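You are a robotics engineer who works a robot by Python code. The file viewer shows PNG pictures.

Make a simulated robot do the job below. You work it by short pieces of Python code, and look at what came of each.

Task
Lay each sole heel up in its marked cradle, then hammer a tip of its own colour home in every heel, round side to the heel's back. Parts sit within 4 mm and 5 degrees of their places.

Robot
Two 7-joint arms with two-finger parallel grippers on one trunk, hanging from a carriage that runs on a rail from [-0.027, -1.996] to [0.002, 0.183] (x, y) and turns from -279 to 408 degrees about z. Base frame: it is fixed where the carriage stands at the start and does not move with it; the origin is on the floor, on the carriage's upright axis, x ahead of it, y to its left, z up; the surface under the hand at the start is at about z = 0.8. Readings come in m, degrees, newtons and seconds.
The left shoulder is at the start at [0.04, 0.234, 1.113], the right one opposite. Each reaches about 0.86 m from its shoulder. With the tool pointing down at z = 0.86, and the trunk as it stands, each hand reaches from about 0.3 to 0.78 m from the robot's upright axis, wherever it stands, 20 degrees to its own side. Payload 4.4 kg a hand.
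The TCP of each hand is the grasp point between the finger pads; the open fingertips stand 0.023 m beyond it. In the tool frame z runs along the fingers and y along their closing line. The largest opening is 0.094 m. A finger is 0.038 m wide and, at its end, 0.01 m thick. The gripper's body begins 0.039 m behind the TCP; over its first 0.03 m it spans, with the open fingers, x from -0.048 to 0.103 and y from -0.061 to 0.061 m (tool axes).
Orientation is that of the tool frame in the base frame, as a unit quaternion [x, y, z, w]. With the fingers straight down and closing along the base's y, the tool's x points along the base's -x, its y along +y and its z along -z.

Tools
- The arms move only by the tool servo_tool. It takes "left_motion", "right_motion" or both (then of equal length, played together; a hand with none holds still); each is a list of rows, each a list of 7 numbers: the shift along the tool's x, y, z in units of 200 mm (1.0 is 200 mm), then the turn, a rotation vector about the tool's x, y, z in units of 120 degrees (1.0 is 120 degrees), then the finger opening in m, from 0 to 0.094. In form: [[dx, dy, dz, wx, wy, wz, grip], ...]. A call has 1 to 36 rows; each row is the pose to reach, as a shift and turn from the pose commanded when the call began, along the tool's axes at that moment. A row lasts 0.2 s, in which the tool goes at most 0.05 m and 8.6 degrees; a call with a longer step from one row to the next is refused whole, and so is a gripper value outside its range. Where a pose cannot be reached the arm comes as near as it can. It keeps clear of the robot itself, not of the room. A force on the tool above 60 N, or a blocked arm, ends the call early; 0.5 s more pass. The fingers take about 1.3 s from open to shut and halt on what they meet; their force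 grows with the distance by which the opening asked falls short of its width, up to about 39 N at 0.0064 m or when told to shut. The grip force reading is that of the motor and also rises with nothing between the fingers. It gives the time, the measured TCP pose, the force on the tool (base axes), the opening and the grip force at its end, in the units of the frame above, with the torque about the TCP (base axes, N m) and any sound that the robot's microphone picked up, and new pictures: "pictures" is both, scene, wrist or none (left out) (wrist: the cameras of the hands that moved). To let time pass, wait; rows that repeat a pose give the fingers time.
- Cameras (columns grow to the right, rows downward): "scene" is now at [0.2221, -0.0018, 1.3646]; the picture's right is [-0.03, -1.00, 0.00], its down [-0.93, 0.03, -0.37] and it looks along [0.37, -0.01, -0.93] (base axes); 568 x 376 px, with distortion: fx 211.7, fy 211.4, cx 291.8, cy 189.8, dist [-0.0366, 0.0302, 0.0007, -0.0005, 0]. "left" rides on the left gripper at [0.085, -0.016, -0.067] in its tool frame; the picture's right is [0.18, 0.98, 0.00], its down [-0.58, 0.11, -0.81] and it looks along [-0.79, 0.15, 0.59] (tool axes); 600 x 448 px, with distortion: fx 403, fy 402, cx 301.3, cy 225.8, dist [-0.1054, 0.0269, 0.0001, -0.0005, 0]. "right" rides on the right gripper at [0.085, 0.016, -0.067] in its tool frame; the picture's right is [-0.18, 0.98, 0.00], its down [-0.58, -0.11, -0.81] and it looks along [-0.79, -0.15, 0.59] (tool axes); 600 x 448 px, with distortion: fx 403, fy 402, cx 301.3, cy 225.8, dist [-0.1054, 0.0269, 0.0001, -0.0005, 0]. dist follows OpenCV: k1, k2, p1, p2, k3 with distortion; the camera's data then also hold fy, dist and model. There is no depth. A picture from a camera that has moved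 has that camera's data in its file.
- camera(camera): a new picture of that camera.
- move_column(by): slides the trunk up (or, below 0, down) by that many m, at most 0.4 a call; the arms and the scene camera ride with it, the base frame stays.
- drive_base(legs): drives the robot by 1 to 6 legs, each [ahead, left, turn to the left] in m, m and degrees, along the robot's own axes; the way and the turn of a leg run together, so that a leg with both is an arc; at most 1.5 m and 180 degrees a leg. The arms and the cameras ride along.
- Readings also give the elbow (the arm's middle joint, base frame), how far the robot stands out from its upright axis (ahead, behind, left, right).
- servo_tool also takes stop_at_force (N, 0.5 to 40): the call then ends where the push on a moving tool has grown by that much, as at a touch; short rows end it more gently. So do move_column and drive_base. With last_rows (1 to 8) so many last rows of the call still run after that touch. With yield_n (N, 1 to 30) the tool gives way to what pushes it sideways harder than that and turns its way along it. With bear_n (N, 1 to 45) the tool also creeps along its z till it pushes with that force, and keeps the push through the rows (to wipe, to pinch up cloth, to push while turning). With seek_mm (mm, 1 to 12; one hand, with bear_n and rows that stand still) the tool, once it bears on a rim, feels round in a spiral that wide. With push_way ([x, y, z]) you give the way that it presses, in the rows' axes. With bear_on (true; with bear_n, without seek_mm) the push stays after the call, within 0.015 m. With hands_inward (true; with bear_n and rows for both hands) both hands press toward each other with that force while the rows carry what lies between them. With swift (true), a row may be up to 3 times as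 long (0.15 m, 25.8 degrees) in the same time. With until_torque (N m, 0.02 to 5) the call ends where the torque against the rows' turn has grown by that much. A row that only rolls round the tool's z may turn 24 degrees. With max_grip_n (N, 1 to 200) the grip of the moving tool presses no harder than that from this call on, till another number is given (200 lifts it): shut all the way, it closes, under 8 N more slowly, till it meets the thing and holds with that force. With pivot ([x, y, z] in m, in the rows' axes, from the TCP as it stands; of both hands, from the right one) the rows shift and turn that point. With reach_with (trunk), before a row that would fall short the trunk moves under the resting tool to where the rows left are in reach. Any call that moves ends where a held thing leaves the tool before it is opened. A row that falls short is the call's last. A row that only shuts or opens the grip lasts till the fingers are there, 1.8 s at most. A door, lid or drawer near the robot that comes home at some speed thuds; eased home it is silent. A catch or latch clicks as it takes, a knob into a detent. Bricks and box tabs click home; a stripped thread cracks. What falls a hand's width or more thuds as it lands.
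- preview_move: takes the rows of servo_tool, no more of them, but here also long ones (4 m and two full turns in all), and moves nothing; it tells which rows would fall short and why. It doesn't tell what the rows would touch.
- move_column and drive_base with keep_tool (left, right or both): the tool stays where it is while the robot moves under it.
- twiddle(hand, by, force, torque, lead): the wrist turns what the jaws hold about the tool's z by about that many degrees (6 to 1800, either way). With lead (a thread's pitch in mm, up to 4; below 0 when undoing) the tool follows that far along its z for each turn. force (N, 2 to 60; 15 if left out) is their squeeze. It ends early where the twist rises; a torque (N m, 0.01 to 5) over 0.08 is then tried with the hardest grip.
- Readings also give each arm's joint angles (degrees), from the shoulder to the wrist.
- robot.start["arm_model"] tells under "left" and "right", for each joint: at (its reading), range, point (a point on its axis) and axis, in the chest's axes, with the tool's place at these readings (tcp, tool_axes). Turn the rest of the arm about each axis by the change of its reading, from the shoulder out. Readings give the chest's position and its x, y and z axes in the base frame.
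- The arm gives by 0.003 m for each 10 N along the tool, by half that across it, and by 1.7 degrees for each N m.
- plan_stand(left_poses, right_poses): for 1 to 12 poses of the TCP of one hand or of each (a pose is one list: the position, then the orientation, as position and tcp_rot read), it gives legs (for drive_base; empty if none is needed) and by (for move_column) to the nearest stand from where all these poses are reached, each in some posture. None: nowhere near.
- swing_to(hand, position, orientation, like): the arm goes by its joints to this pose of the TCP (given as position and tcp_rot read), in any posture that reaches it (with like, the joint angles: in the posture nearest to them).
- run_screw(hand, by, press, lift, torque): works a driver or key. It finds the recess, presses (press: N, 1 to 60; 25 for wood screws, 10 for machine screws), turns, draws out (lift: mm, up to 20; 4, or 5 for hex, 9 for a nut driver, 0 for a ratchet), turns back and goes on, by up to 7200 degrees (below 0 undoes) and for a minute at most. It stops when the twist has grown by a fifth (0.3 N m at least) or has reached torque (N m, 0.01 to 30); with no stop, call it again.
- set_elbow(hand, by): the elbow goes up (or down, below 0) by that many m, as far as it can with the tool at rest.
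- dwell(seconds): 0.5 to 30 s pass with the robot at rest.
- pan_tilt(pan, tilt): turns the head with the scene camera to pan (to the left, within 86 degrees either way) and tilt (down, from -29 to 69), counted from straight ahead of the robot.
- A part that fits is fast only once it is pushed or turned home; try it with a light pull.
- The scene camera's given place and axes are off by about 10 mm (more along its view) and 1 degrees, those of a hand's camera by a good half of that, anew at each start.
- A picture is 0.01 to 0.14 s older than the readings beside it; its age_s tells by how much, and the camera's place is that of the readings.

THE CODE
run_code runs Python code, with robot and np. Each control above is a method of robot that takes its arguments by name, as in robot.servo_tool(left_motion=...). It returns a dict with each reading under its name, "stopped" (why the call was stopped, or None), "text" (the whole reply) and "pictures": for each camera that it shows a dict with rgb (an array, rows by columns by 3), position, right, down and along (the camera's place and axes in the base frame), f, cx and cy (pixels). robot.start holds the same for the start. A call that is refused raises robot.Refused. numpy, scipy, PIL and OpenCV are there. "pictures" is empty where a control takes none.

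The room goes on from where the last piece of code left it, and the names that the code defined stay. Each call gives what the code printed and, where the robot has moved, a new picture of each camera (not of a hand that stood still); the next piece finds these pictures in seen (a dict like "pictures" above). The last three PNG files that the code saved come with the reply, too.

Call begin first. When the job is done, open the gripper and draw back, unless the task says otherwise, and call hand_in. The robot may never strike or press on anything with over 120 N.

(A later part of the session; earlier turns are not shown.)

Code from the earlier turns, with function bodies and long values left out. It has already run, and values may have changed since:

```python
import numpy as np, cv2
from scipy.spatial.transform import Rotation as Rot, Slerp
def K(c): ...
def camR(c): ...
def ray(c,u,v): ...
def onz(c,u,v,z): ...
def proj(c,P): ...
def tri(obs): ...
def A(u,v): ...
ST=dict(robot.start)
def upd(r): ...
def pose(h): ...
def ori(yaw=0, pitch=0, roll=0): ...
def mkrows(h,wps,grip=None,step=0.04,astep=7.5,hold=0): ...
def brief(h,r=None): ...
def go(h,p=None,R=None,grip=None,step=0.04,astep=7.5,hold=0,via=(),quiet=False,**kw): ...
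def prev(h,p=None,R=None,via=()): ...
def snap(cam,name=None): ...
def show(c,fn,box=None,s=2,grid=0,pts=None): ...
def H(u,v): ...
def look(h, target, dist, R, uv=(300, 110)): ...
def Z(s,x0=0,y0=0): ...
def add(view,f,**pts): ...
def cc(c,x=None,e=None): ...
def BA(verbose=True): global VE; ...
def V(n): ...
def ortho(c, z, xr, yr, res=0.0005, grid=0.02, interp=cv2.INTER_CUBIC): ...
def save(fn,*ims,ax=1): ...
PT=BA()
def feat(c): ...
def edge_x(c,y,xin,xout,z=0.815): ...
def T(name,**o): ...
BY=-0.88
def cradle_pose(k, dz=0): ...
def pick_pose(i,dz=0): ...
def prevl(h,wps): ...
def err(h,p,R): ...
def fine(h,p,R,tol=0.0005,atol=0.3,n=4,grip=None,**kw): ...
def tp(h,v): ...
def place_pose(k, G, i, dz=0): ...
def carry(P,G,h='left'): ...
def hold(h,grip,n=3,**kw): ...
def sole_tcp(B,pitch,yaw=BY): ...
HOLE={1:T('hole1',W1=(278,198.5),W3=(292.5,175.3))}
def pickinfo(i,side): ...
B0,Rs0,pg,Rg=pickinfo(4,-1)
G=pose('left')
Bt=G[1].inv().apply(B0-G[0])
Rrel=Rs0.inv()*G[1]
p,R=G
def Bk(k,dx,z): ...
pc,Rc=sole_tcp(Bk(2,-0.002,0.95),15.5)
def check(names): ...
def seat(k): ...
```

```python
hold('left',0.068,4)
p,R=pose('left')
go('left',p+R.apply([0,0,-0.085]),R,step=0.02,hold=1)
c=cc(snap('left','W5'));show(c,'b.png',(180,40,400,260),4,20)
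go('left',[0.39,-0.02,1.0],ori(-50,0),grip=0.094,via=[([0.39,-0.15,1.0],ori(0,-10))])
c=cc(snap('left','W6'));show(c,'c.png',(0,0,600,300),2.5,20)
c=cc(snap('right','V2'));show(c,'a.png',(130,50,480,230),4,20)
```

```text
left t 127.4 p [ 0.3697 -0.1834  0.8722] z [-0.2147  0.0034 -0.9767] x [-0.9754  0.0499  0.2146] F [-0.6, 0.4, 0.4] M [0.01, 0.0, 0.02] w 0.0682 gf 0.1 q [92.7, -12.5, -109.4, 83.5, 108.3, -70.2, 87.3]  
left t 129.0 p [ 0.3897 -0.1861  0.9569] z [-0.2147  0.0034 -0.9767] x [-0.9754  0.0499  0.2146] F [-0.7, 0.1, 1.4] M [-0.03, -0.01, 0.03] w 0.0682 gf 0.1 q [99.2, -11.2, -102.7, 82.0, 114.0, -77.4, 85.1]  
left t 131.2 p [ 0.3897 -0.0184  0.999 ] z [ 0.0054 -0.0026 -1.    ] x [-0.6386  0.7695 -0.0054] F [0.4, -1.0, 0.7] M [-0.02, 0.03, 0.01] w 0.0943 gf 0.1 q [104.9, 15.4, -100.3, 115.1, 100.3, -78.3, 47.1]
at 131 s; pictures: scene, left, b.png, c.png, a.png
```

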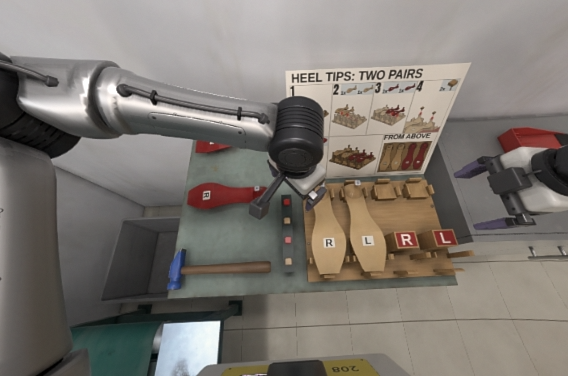

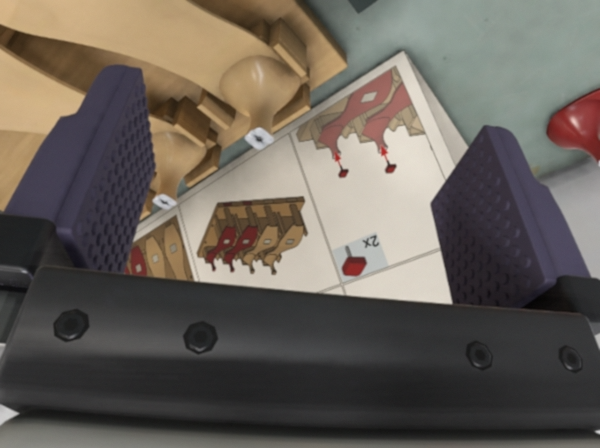

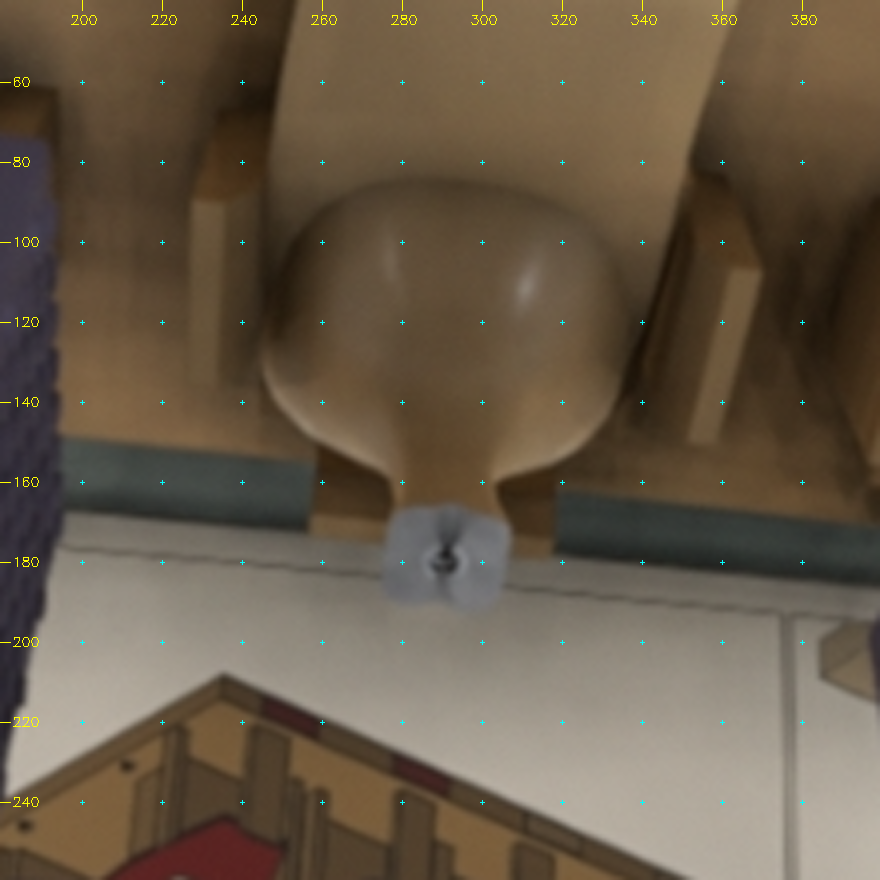

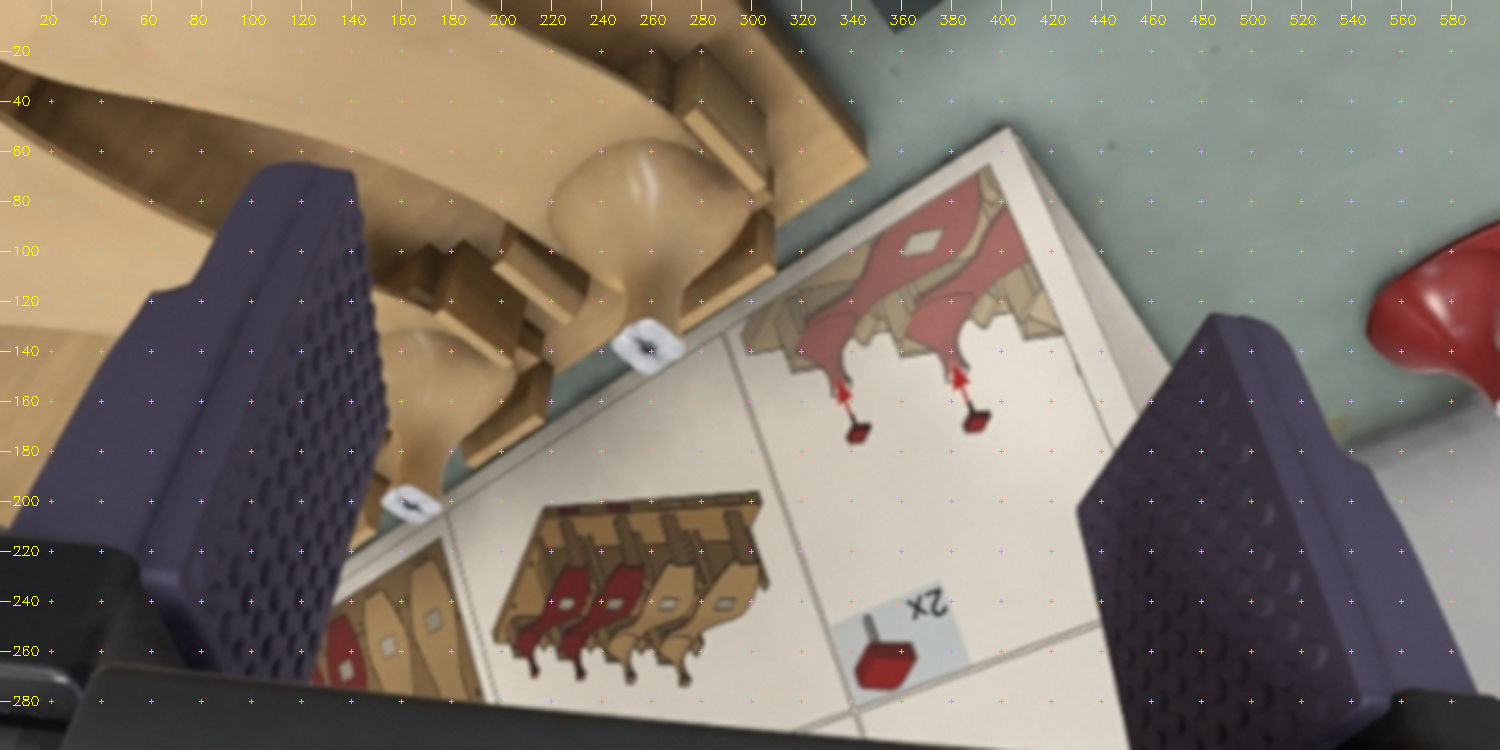

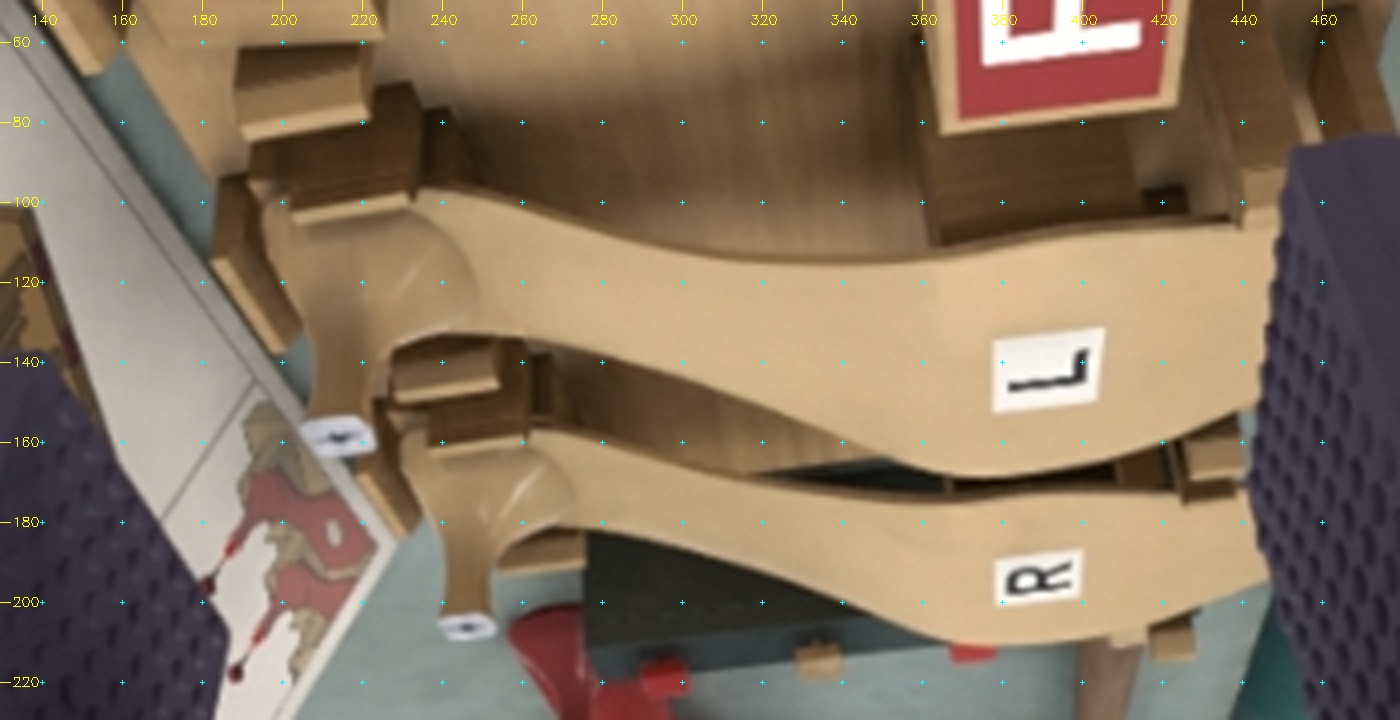

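```python
HOLE[2]=T('hole2',W5=(290.5,179.7),W6=(164,201.5),V2=(214.3,158.8))
T('hole2',W5=(290.5,179.7),W6=(164,201.5))
T('hole1',W1=(278,198.5),W6=(258.5,138),V2=(246.3,206.2))
go('left',[0.44,0.2,1.02],ori(-88,0))
print(ST['chest position'],ST['trunk travel left (down, up)'])
r=upd(robot.move_column(by=0.08)); print(r['chest position'])
r=upd(robot.drive_base(legs=[[0,-0.19,0]])); print(r['text'])
```

```text
hole2 [ 0.4309 -0.1871  0.8855] 2.7
hole2 [ 0.4305 -0.1868  0.8861] 2.5
hole1 [ 0.4316 -0.0915  0.8852] 2.7
left t 132.9 p [0.4394 0.2002 1.0192] z [-0.0042 -0.0015 -1.    ] x [-0.0368  0.9993 -0.0013] F [0.7, -0.2, -0.2] M [-0.02, 0.03, 0.0] w 0.0943 gf 0.1 q [106.0, 48.8, -100.5, 120.2, 100.1, -86.1, -17.7]  
[0.0006, -0.0004, 1.129] [-0.267, 0.503]
[0.0001, -0.0002, 1.2117]
time: 136.5
left_position: [0.4385, 0.0103, 1.0985]
left_tcp_rot: [0.694, 0.72, 0.0, -0.002]
left_ft_force: [-0.3, 1.1, 0.0]
left_moment: [0.0, 0.0, 0.01]
left_grip_width: 0.0943
left_grip_force: 0.1
left_joint angles: [106.3, 48.6, -101.3, 120.3, 100.0, -85.7, -17.5]
left_elbow: [0.3, 0.304, 1.2797]
right_position: [0.3252, -0.5516, 1.1112]
right_tcp_rot: [-0.703, 0.704, 0.071, 0.075]
right_ft_force: [0.1, -1.0, 0.2]
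right_moment: [-0.01, 0.01, -0.01]
right_grip_width: 0.0939
right_grip_force: 0.1
right_joint angles: [80.0, 87.7, -67.8, 134.0, 106.2, -90.1, -42.5]
right_elbow: [0.0807, -0.7992, 1.214]
trunk travel left (down, up): [-0.348, 0.422]
robot x, y, heading: [-0.0034, -0.1887, -0.1]
stands out: [0.502, 0.094, 0.567, 0.679]
chest position: [-0.0024, -0.19, 1.2108]
chest axes: [[1.0, -0.003, 0.0], [0.003, 1.0, 0.0003], [0.0, -0.0003, 1.0]]
head pan, tilt: [-1.7, 68.3]
at 136 s; pictures: scene, right, left
```

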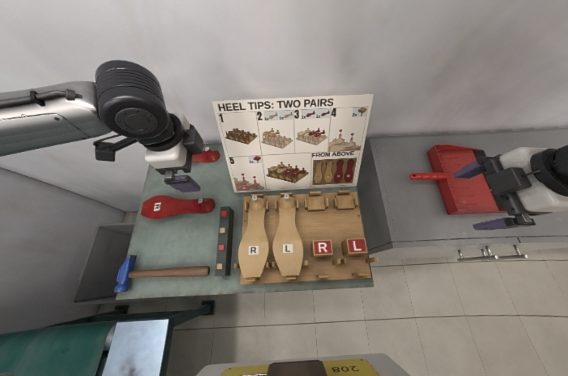

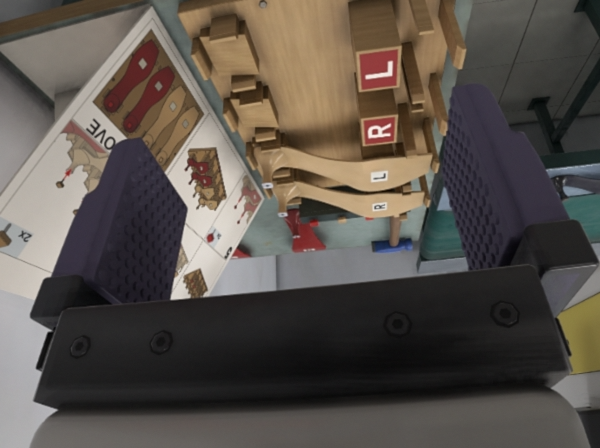

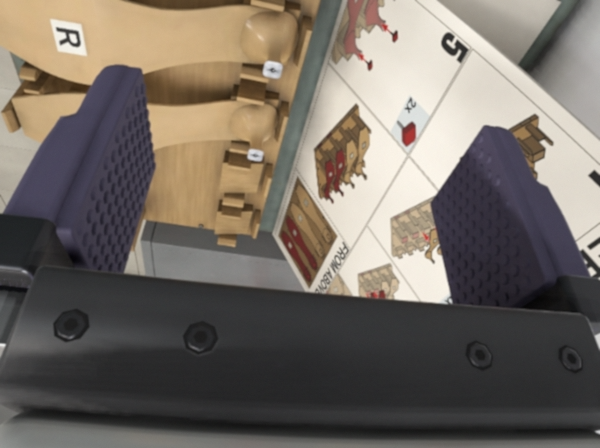

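```python
B0,Rs0,pg,Rg=pickinfo(3,1);print(B0,pg)
prevl('left',[(pg+[0,0,0.15],Rg),(pg,Rg),(pg+[0,0,0.15],Rg),cradle_pose(3,0.1),cradle_pose(3),cradle_pose(4,0.1),cradle_pose(4),pick_pose(1,0.2),pick_pose(1)])
go('left',pg+[0,0,0.10],Rg,grip=0.072,via=[([0.44,0.146,1.05],Rg)])
go('left',pg+[0,0,0.06],Rg,step=0.02,hold=1)
c=cc(snap('left','P3'));show(c,'a.png',(100,0,500,300),3,20,pts=proj(c,[PT['heel3'],PT['heel1'],PT['hoFL'],PT['poBL']]))
print(proj(c,[PT['heel3']]))
```

```text
[0.4452 0.0563 0.7998] [0.443  0.1453 0.824 ]
left every row is in reach
left t 138.5 p [0.441  0.1429 0.9246] z [-0.0028 -0.0029 -1.    ] x [-0.0396  0.9992 -0.0028] F [-0.5, 0.2, -0.6] M [0.02, 0.03, 0.03] w 0.0718 gf 0.1 q [89.9, 63.8, -111.3, 114.4, 81.0, -70.6, -35.3]  
left t 139.7 p [0.4439 0.1441 0.8843] z [ 0.0057 -0.0027 -1.    ] x [-0.0481  0.9988 -0.003 ] F [-1.1, -1.1, 0.6] M [-0.02, 0.0, 0.0] w 0.0718 gf 0.2 q [85.2, 62.1, -112.1, 111.4, 77.4, -66.1, -34.6]  
[[279.7055 227.5283]]
at 140 s; pictures: scene, left, a.png
```

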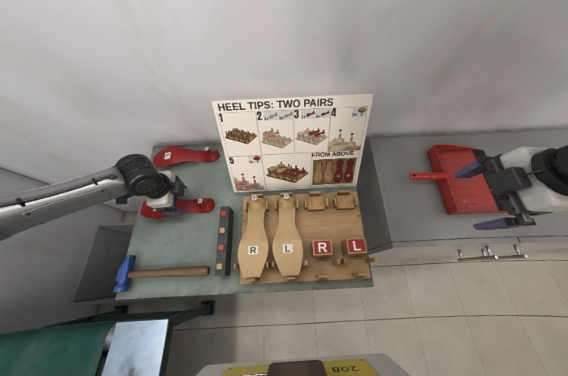

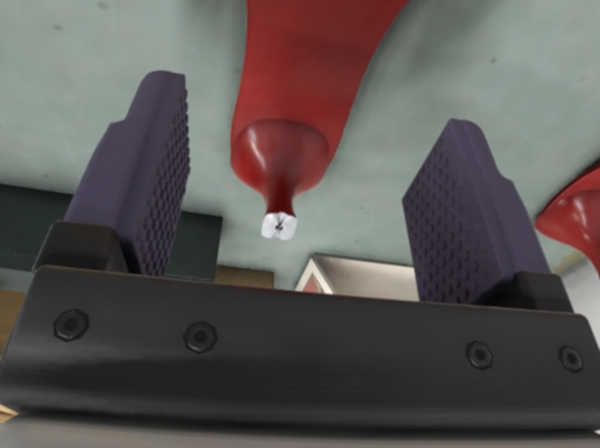

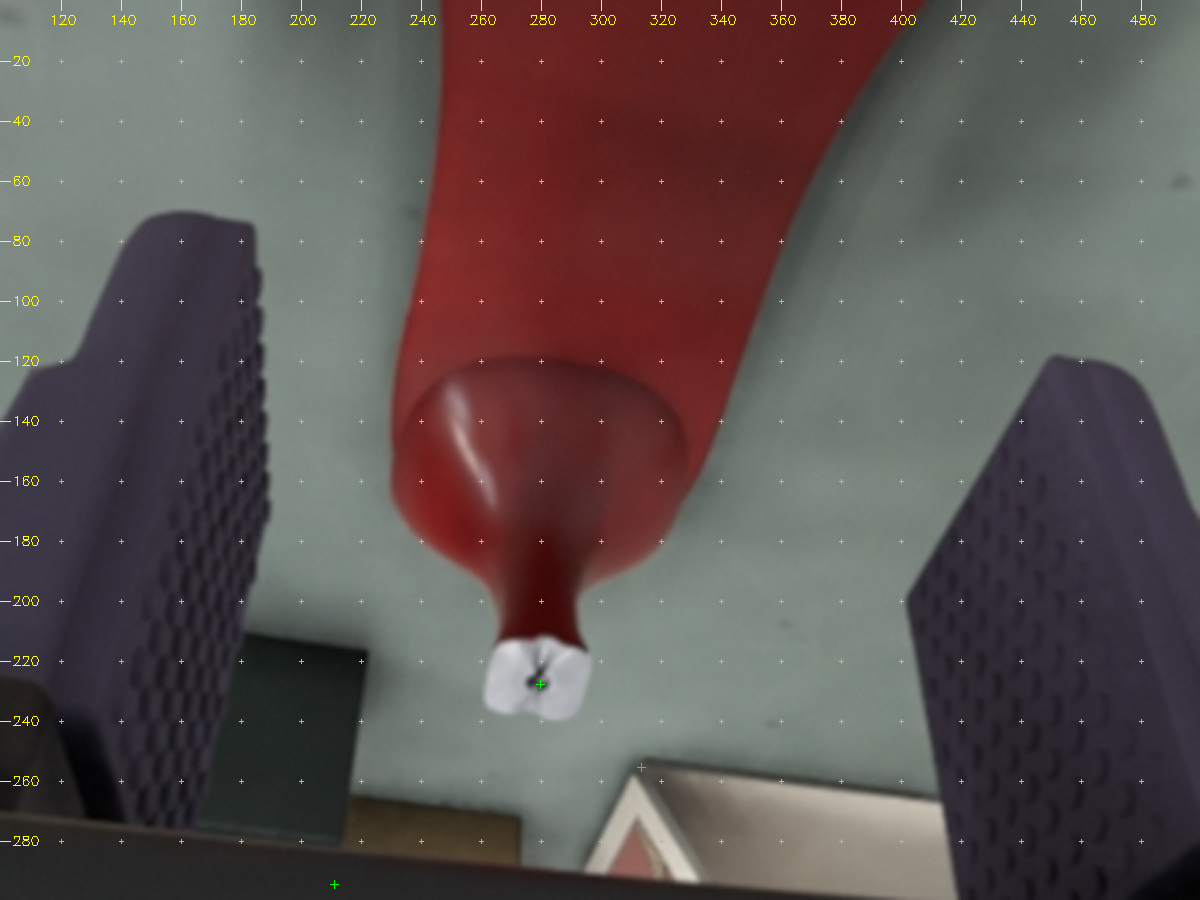

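```python
def grab():
    global G,Bt,Rrel
    go('left',pg+[0,0,0.012],Rg,step=0.015,hold=1);fine('left',pg+[0,0,0.012],Rg,n=2)
    go('left',pg+[0,0,-0.0005],Rg,step=0.002,hold=2,stop_at_force=4)
    hold('left',0.040,5,max_grip_n=30)
    G=pose('left'); Bt=G[1].inv().apply(B0-G[0]); Rrel=Rs0.inv()*G[1]; print(Bt,Rrel.as_euler('xyz',degrees=True))
    go('left',G[0]+[0,0,0.03],G[1],step=0.01)
def bring(k):
    p,R=G
    go('left',[0.40,0.12,0.99],R,via=[([p[0],p[1],0.97],R)],step=0.03)
    pc,Rc=sole_tcp(Bk(k,-0.002,0.95),15.5)
    go('left',pc,Rc,step=0.03,astep=6)
    go('left',*sole_tcp(Bk(k,-0.002,0.852),15.5),step=0.02,hold=1);fine('left',*sole_tcp(Bk(k,-0.002,0.852),15.5),n=2)
grab()
go('right',[0.325,-0.45,1.03],ori(90,12))
bring(3)
check(['l3a','lab3','l3c','l3d','toe3a','toe3b','heel3'])
```

```text
left t 140.9 p [0.4417 0.1469 0.8366] z [-0.0043  0.0042 -1.    ] x [-0.0424  0.9991  0.0043] F [0.7, -0.5, 0.3] M [-0.01, -0.02, -0.03] w 0.0718 gf 0.1 q [82.7, 59.4, -116.4, 107.5, 75.0, -60.7, -34.5]  
fine 1 [-1.3  1.6  0.6] [0.15 0.33 0.06]
left t 143.9 p [0.442  0.1461 0.8235] z [-0.003   0.0084 -1.    ] x [-0.041   0.9991  0.0085] F [0.3, -0.5, -0.5] M [-0.01, -0.03, -0.03] w 0.0718 gf 0.1 q [81.1, 58.4, -116.4, 106.3, 74.1, -59.5, -34.0]  
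left t 146.1 p [0.4422 0.1461 0.8236] z [-0.003   0.0084 -1.    ] x [-0.041   0.9991  0.0085] F [-0.2, 0.6, -0.5] M [0.19, 0.01, 0.08] w 0.0495 gf 26.0 q [81.1, 58.4, -116.4, 106.2, 74.0, -59.5, -34.0]  
[-0.0901 -0.0007  0.023 ] [-179.8479   -0.4897 -177.9415]
left t 147.3 p [0.4416 0.1449 0.8543] z [-0.003   0.0084 -1.    ] x [-0.041   0.9991  0.0085] F [-0.3, -0.5, -0.6] M [0.05, 0.01, -0.02] w 0.0495 gf 26.5 q [84.0, 60.3, -115.0, 109.1, 75.9, -63.1, -34.5]  
right t 148.6 p [ 0.3226 -0.4502  1.0279] z [ 0.003   0.2053 -0.9787] x [-0.0011 -0.9787 -0.2053] F [0.3, 0.3, 0.5] M [-0.02, 0.01, 0.01] w 0.0939 gf 0.0 q [71.4, 72.5, -73.9, 141.8, 89.5, -82.2, -21.8]  
left t 150.2 p [0.3994 0.1196 0.9882] z [-0.0002  0.0085 -1.    ] x [-0.041   0.9991  0.0085] F [0.1, 0.1, -0.7] M [-0.02, 0.05, -0.02] w 0.0495 gf 26.0 q [95.4, 67.2, -108.2, 126.1, 83.6, -78.4, -28.1]  
left t 153.8 p [ 0.3706 -0.2805  1.001 ] z [-0.2734 -0.0033 -0.9619] x [-0.9616 -0.0238  0.2734] F [0.7, 0.1, -0.2] M [-0.02, 0.01, 0.06] w 0.0495 gf 26.6 q [90.0, 4.8, -99.2, 99.7, 104.6, -79.6, 93.8]  
left t 155.5 p [ 0.3658 -0.2799  0.8995] z [-0.2734 -0.0047 -0.9619] x [-0.9617 -0.0195  0.2735] F [-0.1, 0.4, -1.4] M [-0.01, -0.01, -0.01] w 0.0495 gf 26.5 q [80.9, 3.3, -106.5, 95.4, 95.5, -73.2, 91.6]  
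fine 1 [0.5 0.2 0.1] [-0.34  0.11 -0.02]
at 156 s; pictures: scene, right, left, b.png, a.png
```

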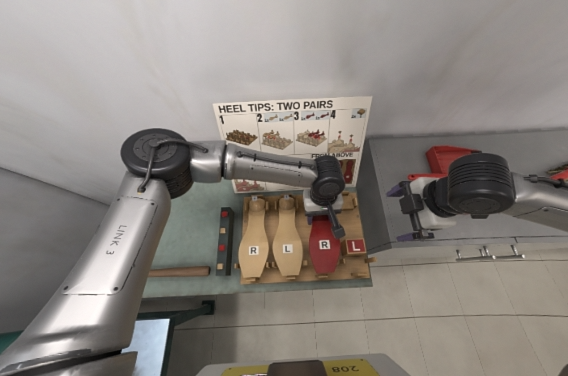

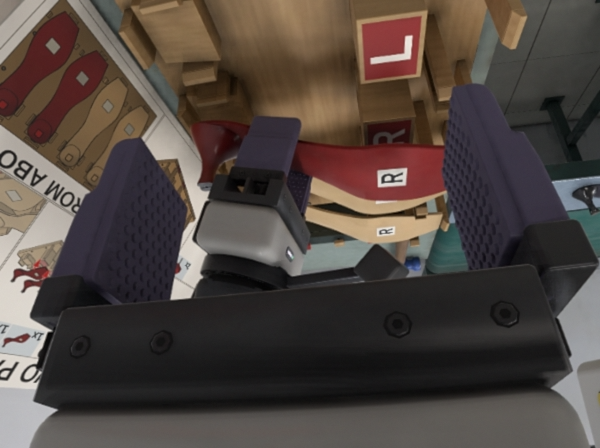

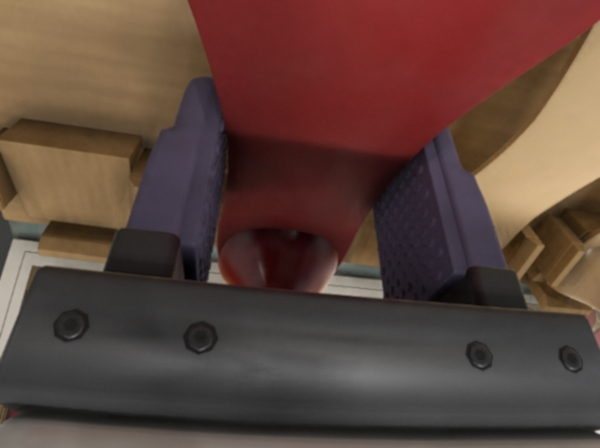

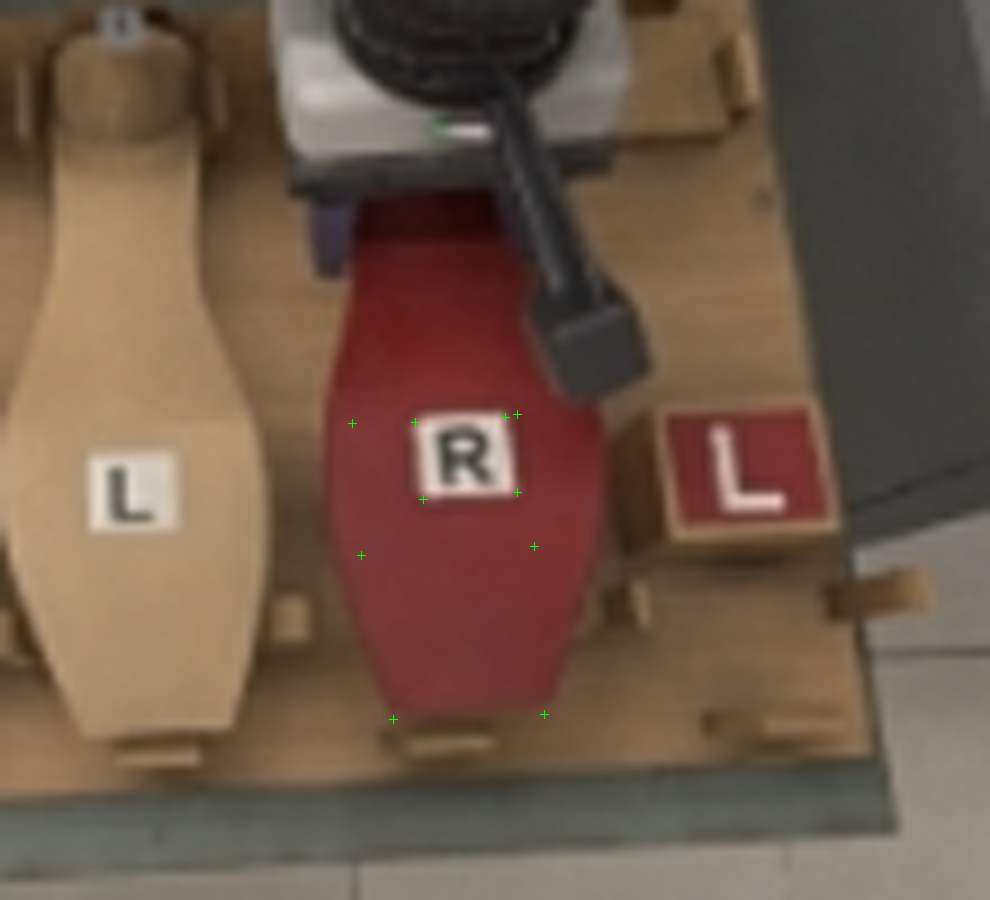

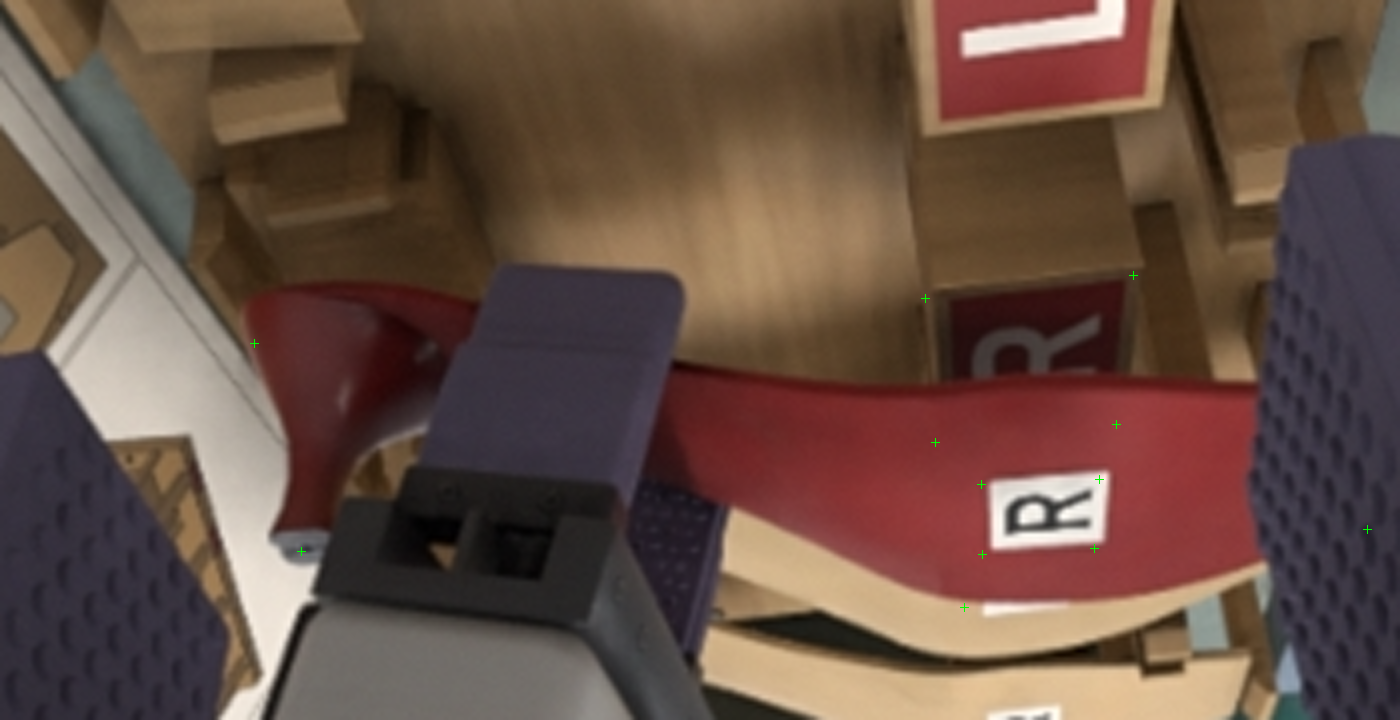

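```python
seat(3)
check(['l3a','lab3','l3c','l3d','toe3a','toe3b','heel3'])
```

```text
left t 158.6 p [ 0.3664 -0.2817  0.8824] z [-0.2754 -0.0028 -0.9613] x [-0.9611 -0.0198  0.2754] F [0.6, -0.1, -0.4] M [-0.02, -0.01, 0.01] w 0.0495 gf 26.4 q [79.3, 2.8, -107.3, 93.8, 94.2, -72.5, 90.9]  
B [-0.0028 -0.0015  0.0075]
left t 160.4 p [ 0.3691 -0.28    0.8762] z [-0.2753 -0.0048 -0.9613] x [-0.9611 -0.0195  0.2754] F [-1.5, 0.8, -1.5] M [0.0, -0.02, 0.01] w 0.0495 gf 25.8 q [78.6, 2.8, -107.6, 92.9, 93.8, -72.2, 90.1]  
B [-0.0001  0.0002  0.0013]
left t 162.3 p [ 0.3672 -0.2797  0.8721] z [-0.2343 -0.0026 -0.9722] x [-0.9719 -0.0218  0.2343] F [-2.7, -0.4, -1.6] M [0.0, 0.15, 0.02] w 0.0495 gf 26.4 q [78.8, 2.6, -108.5, 94.0, 91.2, -71.4, 92.2] STOP stopped in row 7 (left hand): the force on the tool changed by as much as was asked; the commanded pose now lies on the row's line, as far along as the tool got
B [-0.0001  0.0007  0.0006]
at 162 s; pictures: scene, left, b.png, a.png
```

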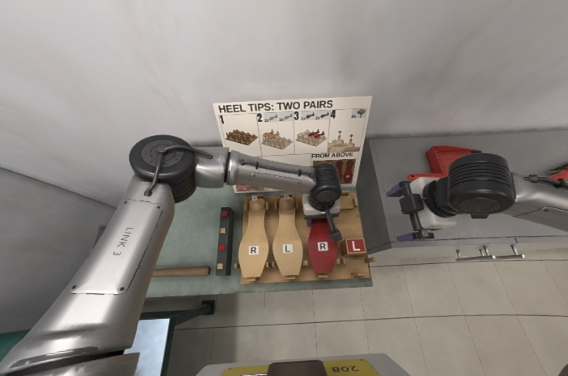

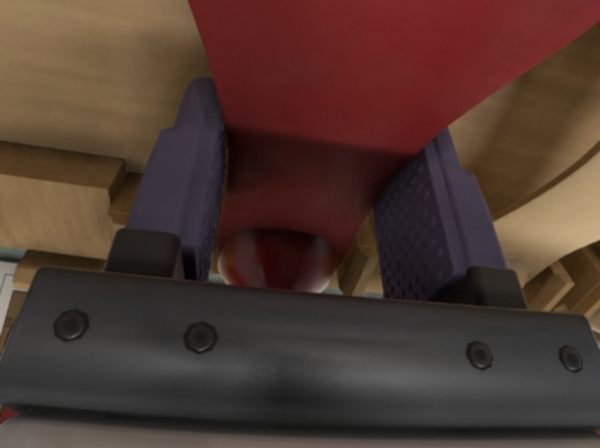

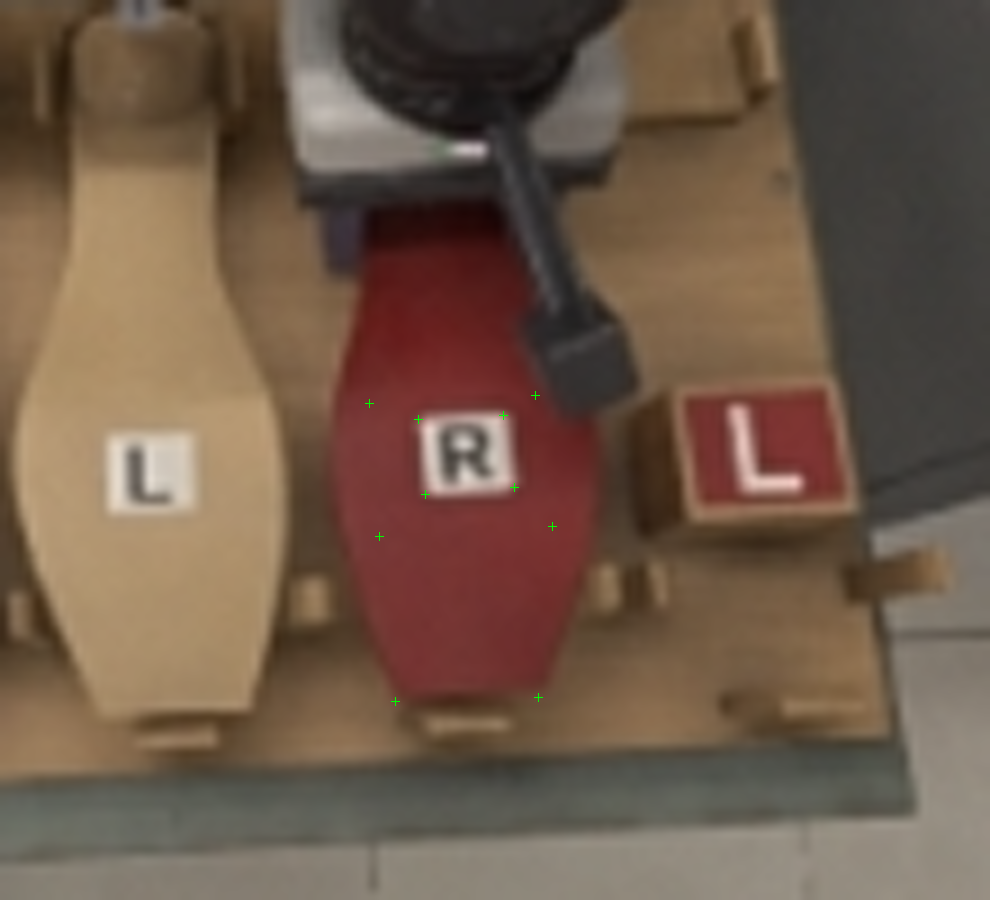

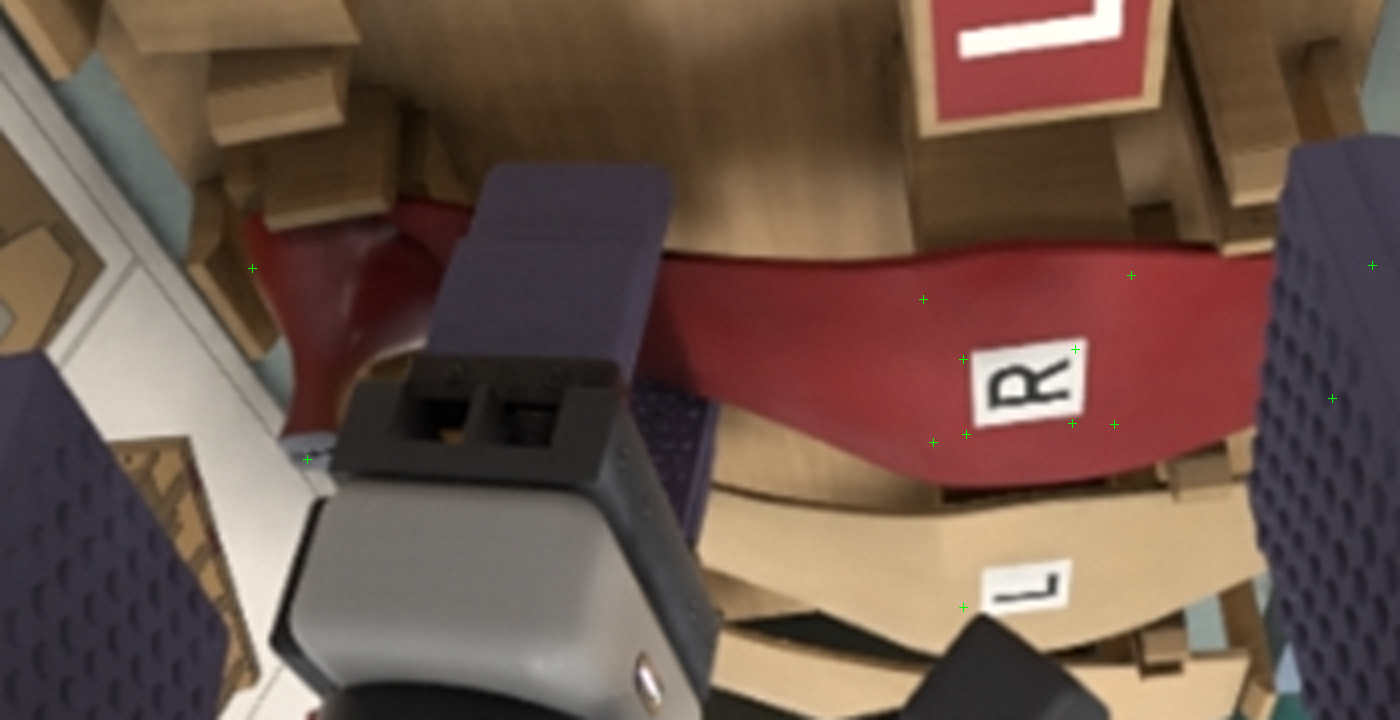

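```python
go('left',*sole_tcp(Bk(3,-0.001,0.8283),12.0),step=0.001,astep=0.4,hold=2,stop_at_force=4); print('B',tp('left',Bt)-Bk(3,0,0.828))
hold('left',0.068,4)
p,R=pose('left')
go('left',p+R.apply([0,0,-0.085]),R,step=0.02,hold=1)
c=cc(snap('left','W7'));show(c,'b.png',(180,40,400,260),4,20)
go('left',[0.39,-0.11,1.0],ori(-50,0),grip=0.094,via=[([0.39,-0.24,1.0],ori(0,-10))])
c=cc(snap('left','W8'));show(c,'c.png',(0,0,600,300),2.5,20)
c=cc(snap('right','V3'));show(c,'a.png',(130,50,480,230),4,20)
```

```text
left t 163.6 p [ 0.3658 -0.2793  0.8706] z [-0.2206  0.0037 -0.9754] x [-0.9752 -0.0205  0.2205] F [-1.8, 0.9, 0.1] M [-0.05, 0.34, 0.02] w 0.0495 gf 26.3 q [78.9, 2.3, -108.9, 94.3, 90.2, -71.3, 93.0]  
B [-0.0008  0.0012  0.0003]
left t 164.9 p [ 0.3668 -0.2791  0.8717] z [-0.209   0.0019 -0.9779] x [-0.9777 -0.0203  0.2089] F [-0.4, -0.4, -0.9] M [0.01, 0.0, 0.02] w 0.0673 gf 0.0 q [79.1, 2.3, -109.0, 94.5, 89.8, -71.2, 93.4]  
left t 166.5 p [ 0.3821 -0.2799  0.9539] z [-0.2109  0.0019 -0.9775] x [-0.9773 -0.0203  0.2108] F [0.3, 0.2, -0.9] M [0.0, -0.03, 0.04] w 0.0673 gf 0.2 q [85.5, 3.9, -103.1, 97.3, 96.2, -76.9, 93.2]  
left t 168.9 p [ 0.3914 -0.1097  1.0001] z [ 0.0025  0.0054 -1.    ] x [-0.6441  0.7649  0.0025] F [-0.4, 0.0, -0.5] M [0.0, 0.0, -0.01] w 0.0936 gf 0.1 q [93.6, 31.0, -104.3, 123.5, 85.6, -78.3, 42.8]
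at 169 s; pictures: scene, left, b.png, c.png, a.png
```

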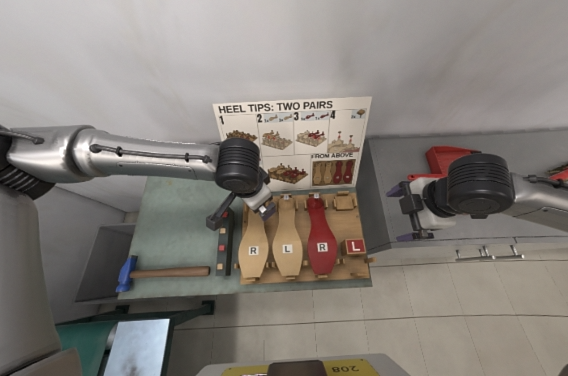

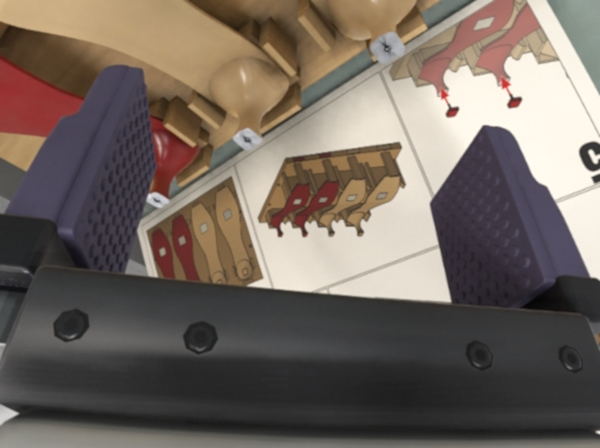

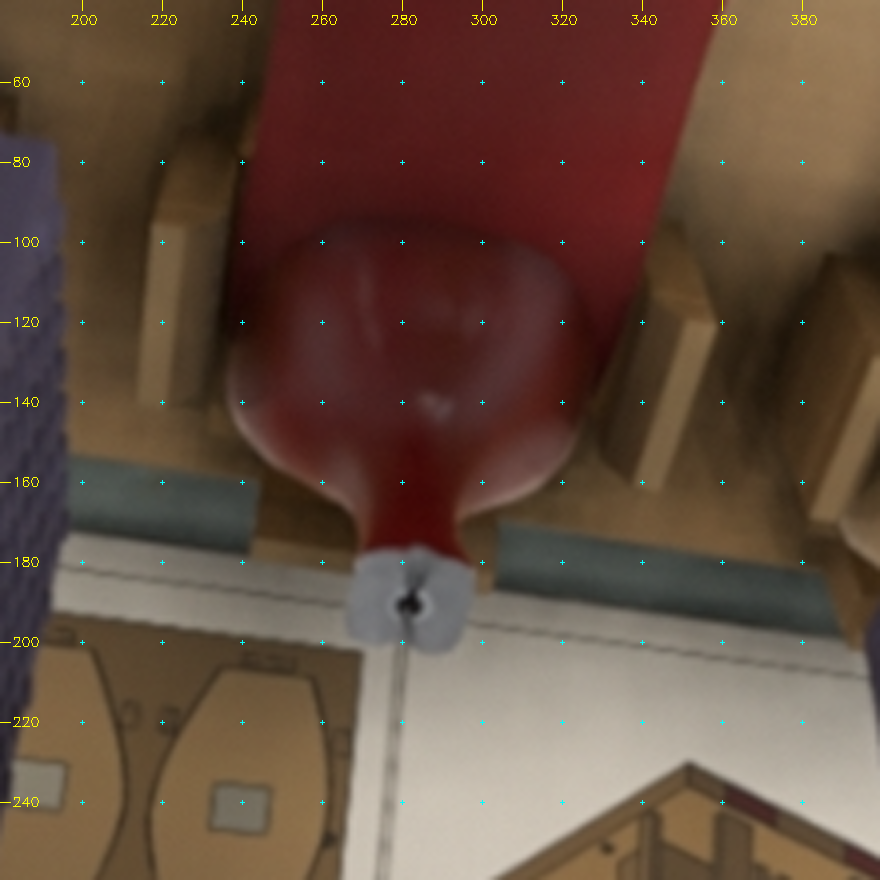

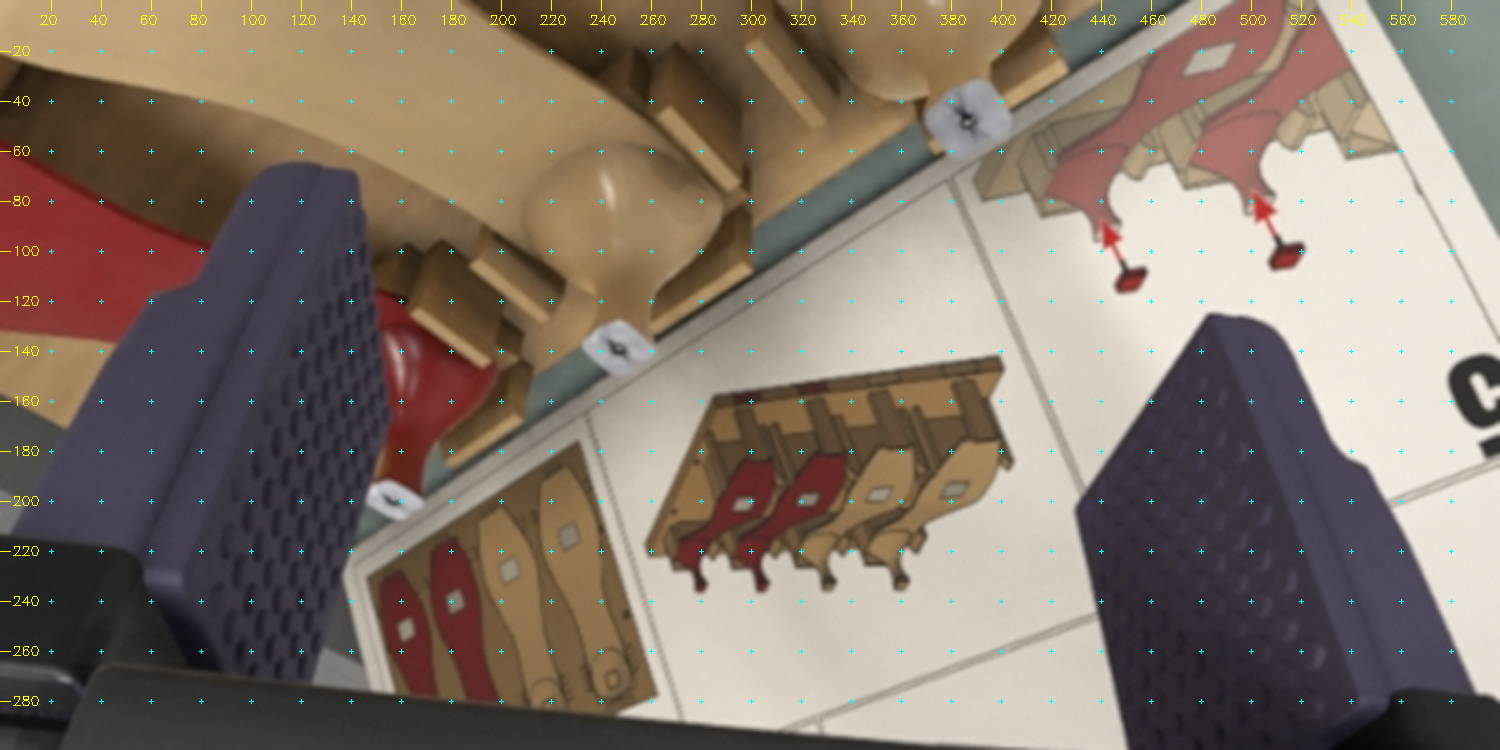

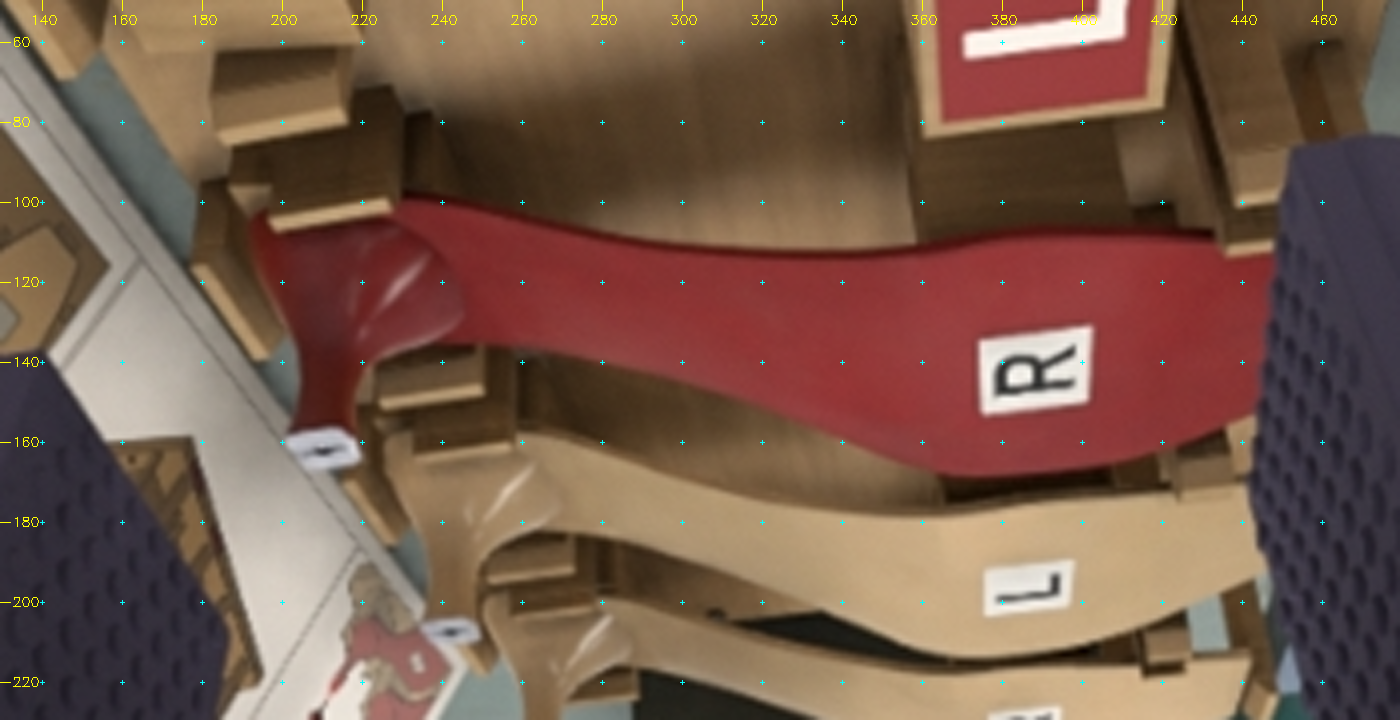

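```python
HOLE[3]=T('hole3',W7=(281.7,190.7),W8=(157.5,199.5),V3=(210.5,162))
T('hole3',W7=(281.7,190.7),W8=(157.5,199.5))
s=V('S0')
print('floor line',onz(s,*A(20,662),0),onz(s,*A(140,662),0))
print('table far edge',onz(s,*A(212,348),0.8),onz(s,*A(580,335),0.8), onz(V('L2'),*H(760,560),0.8),onz(V('L2'),*H(260,505),0.8))
print('poster foot',onz(V('L3'),*H(715,567),0.8))
go('left',[0.52,0.17,1.0],ori(-45,0),via=[([0.42,0.1,1.02],ori(-50,0))])
c=cc(snap('left','X1'));show(c,'a.png',(0,0,600,300),2.5,20)
```

```text
hole3 [ 0.4296 -0.2791  0.8845] 1.4
hole3 [ 0.4304 -0.2794  0.8844] 0.4
floor line [0.7131 0.9821 0.    ] [0.7018 0.7752 0.    ]
table far edge [0.6956 0.3091 0.8   ] [ 0.6914 -0.0018  0.8   ] [0.6966 0.317  0.8   ] [0.6918 0.0111 0.8   ]
poster foot [ 0.6816 -0.0102  0.8   ]
left t 171.4 p [0.5219 0.1697 0.9991] z [-0.0005 -0.0063 -1.    ] x [-0.7036  0.7106 -0.0042] F [-0.4, 0.0, -0.8] M [0.0, 0.02, 0.01] w 0.0936 gf 0.0 q [93.7, 59.0, -106.2, 98.9, 90.1, -76.7, -5.6]
at 171 s; pictures: scene, left, a.png
```

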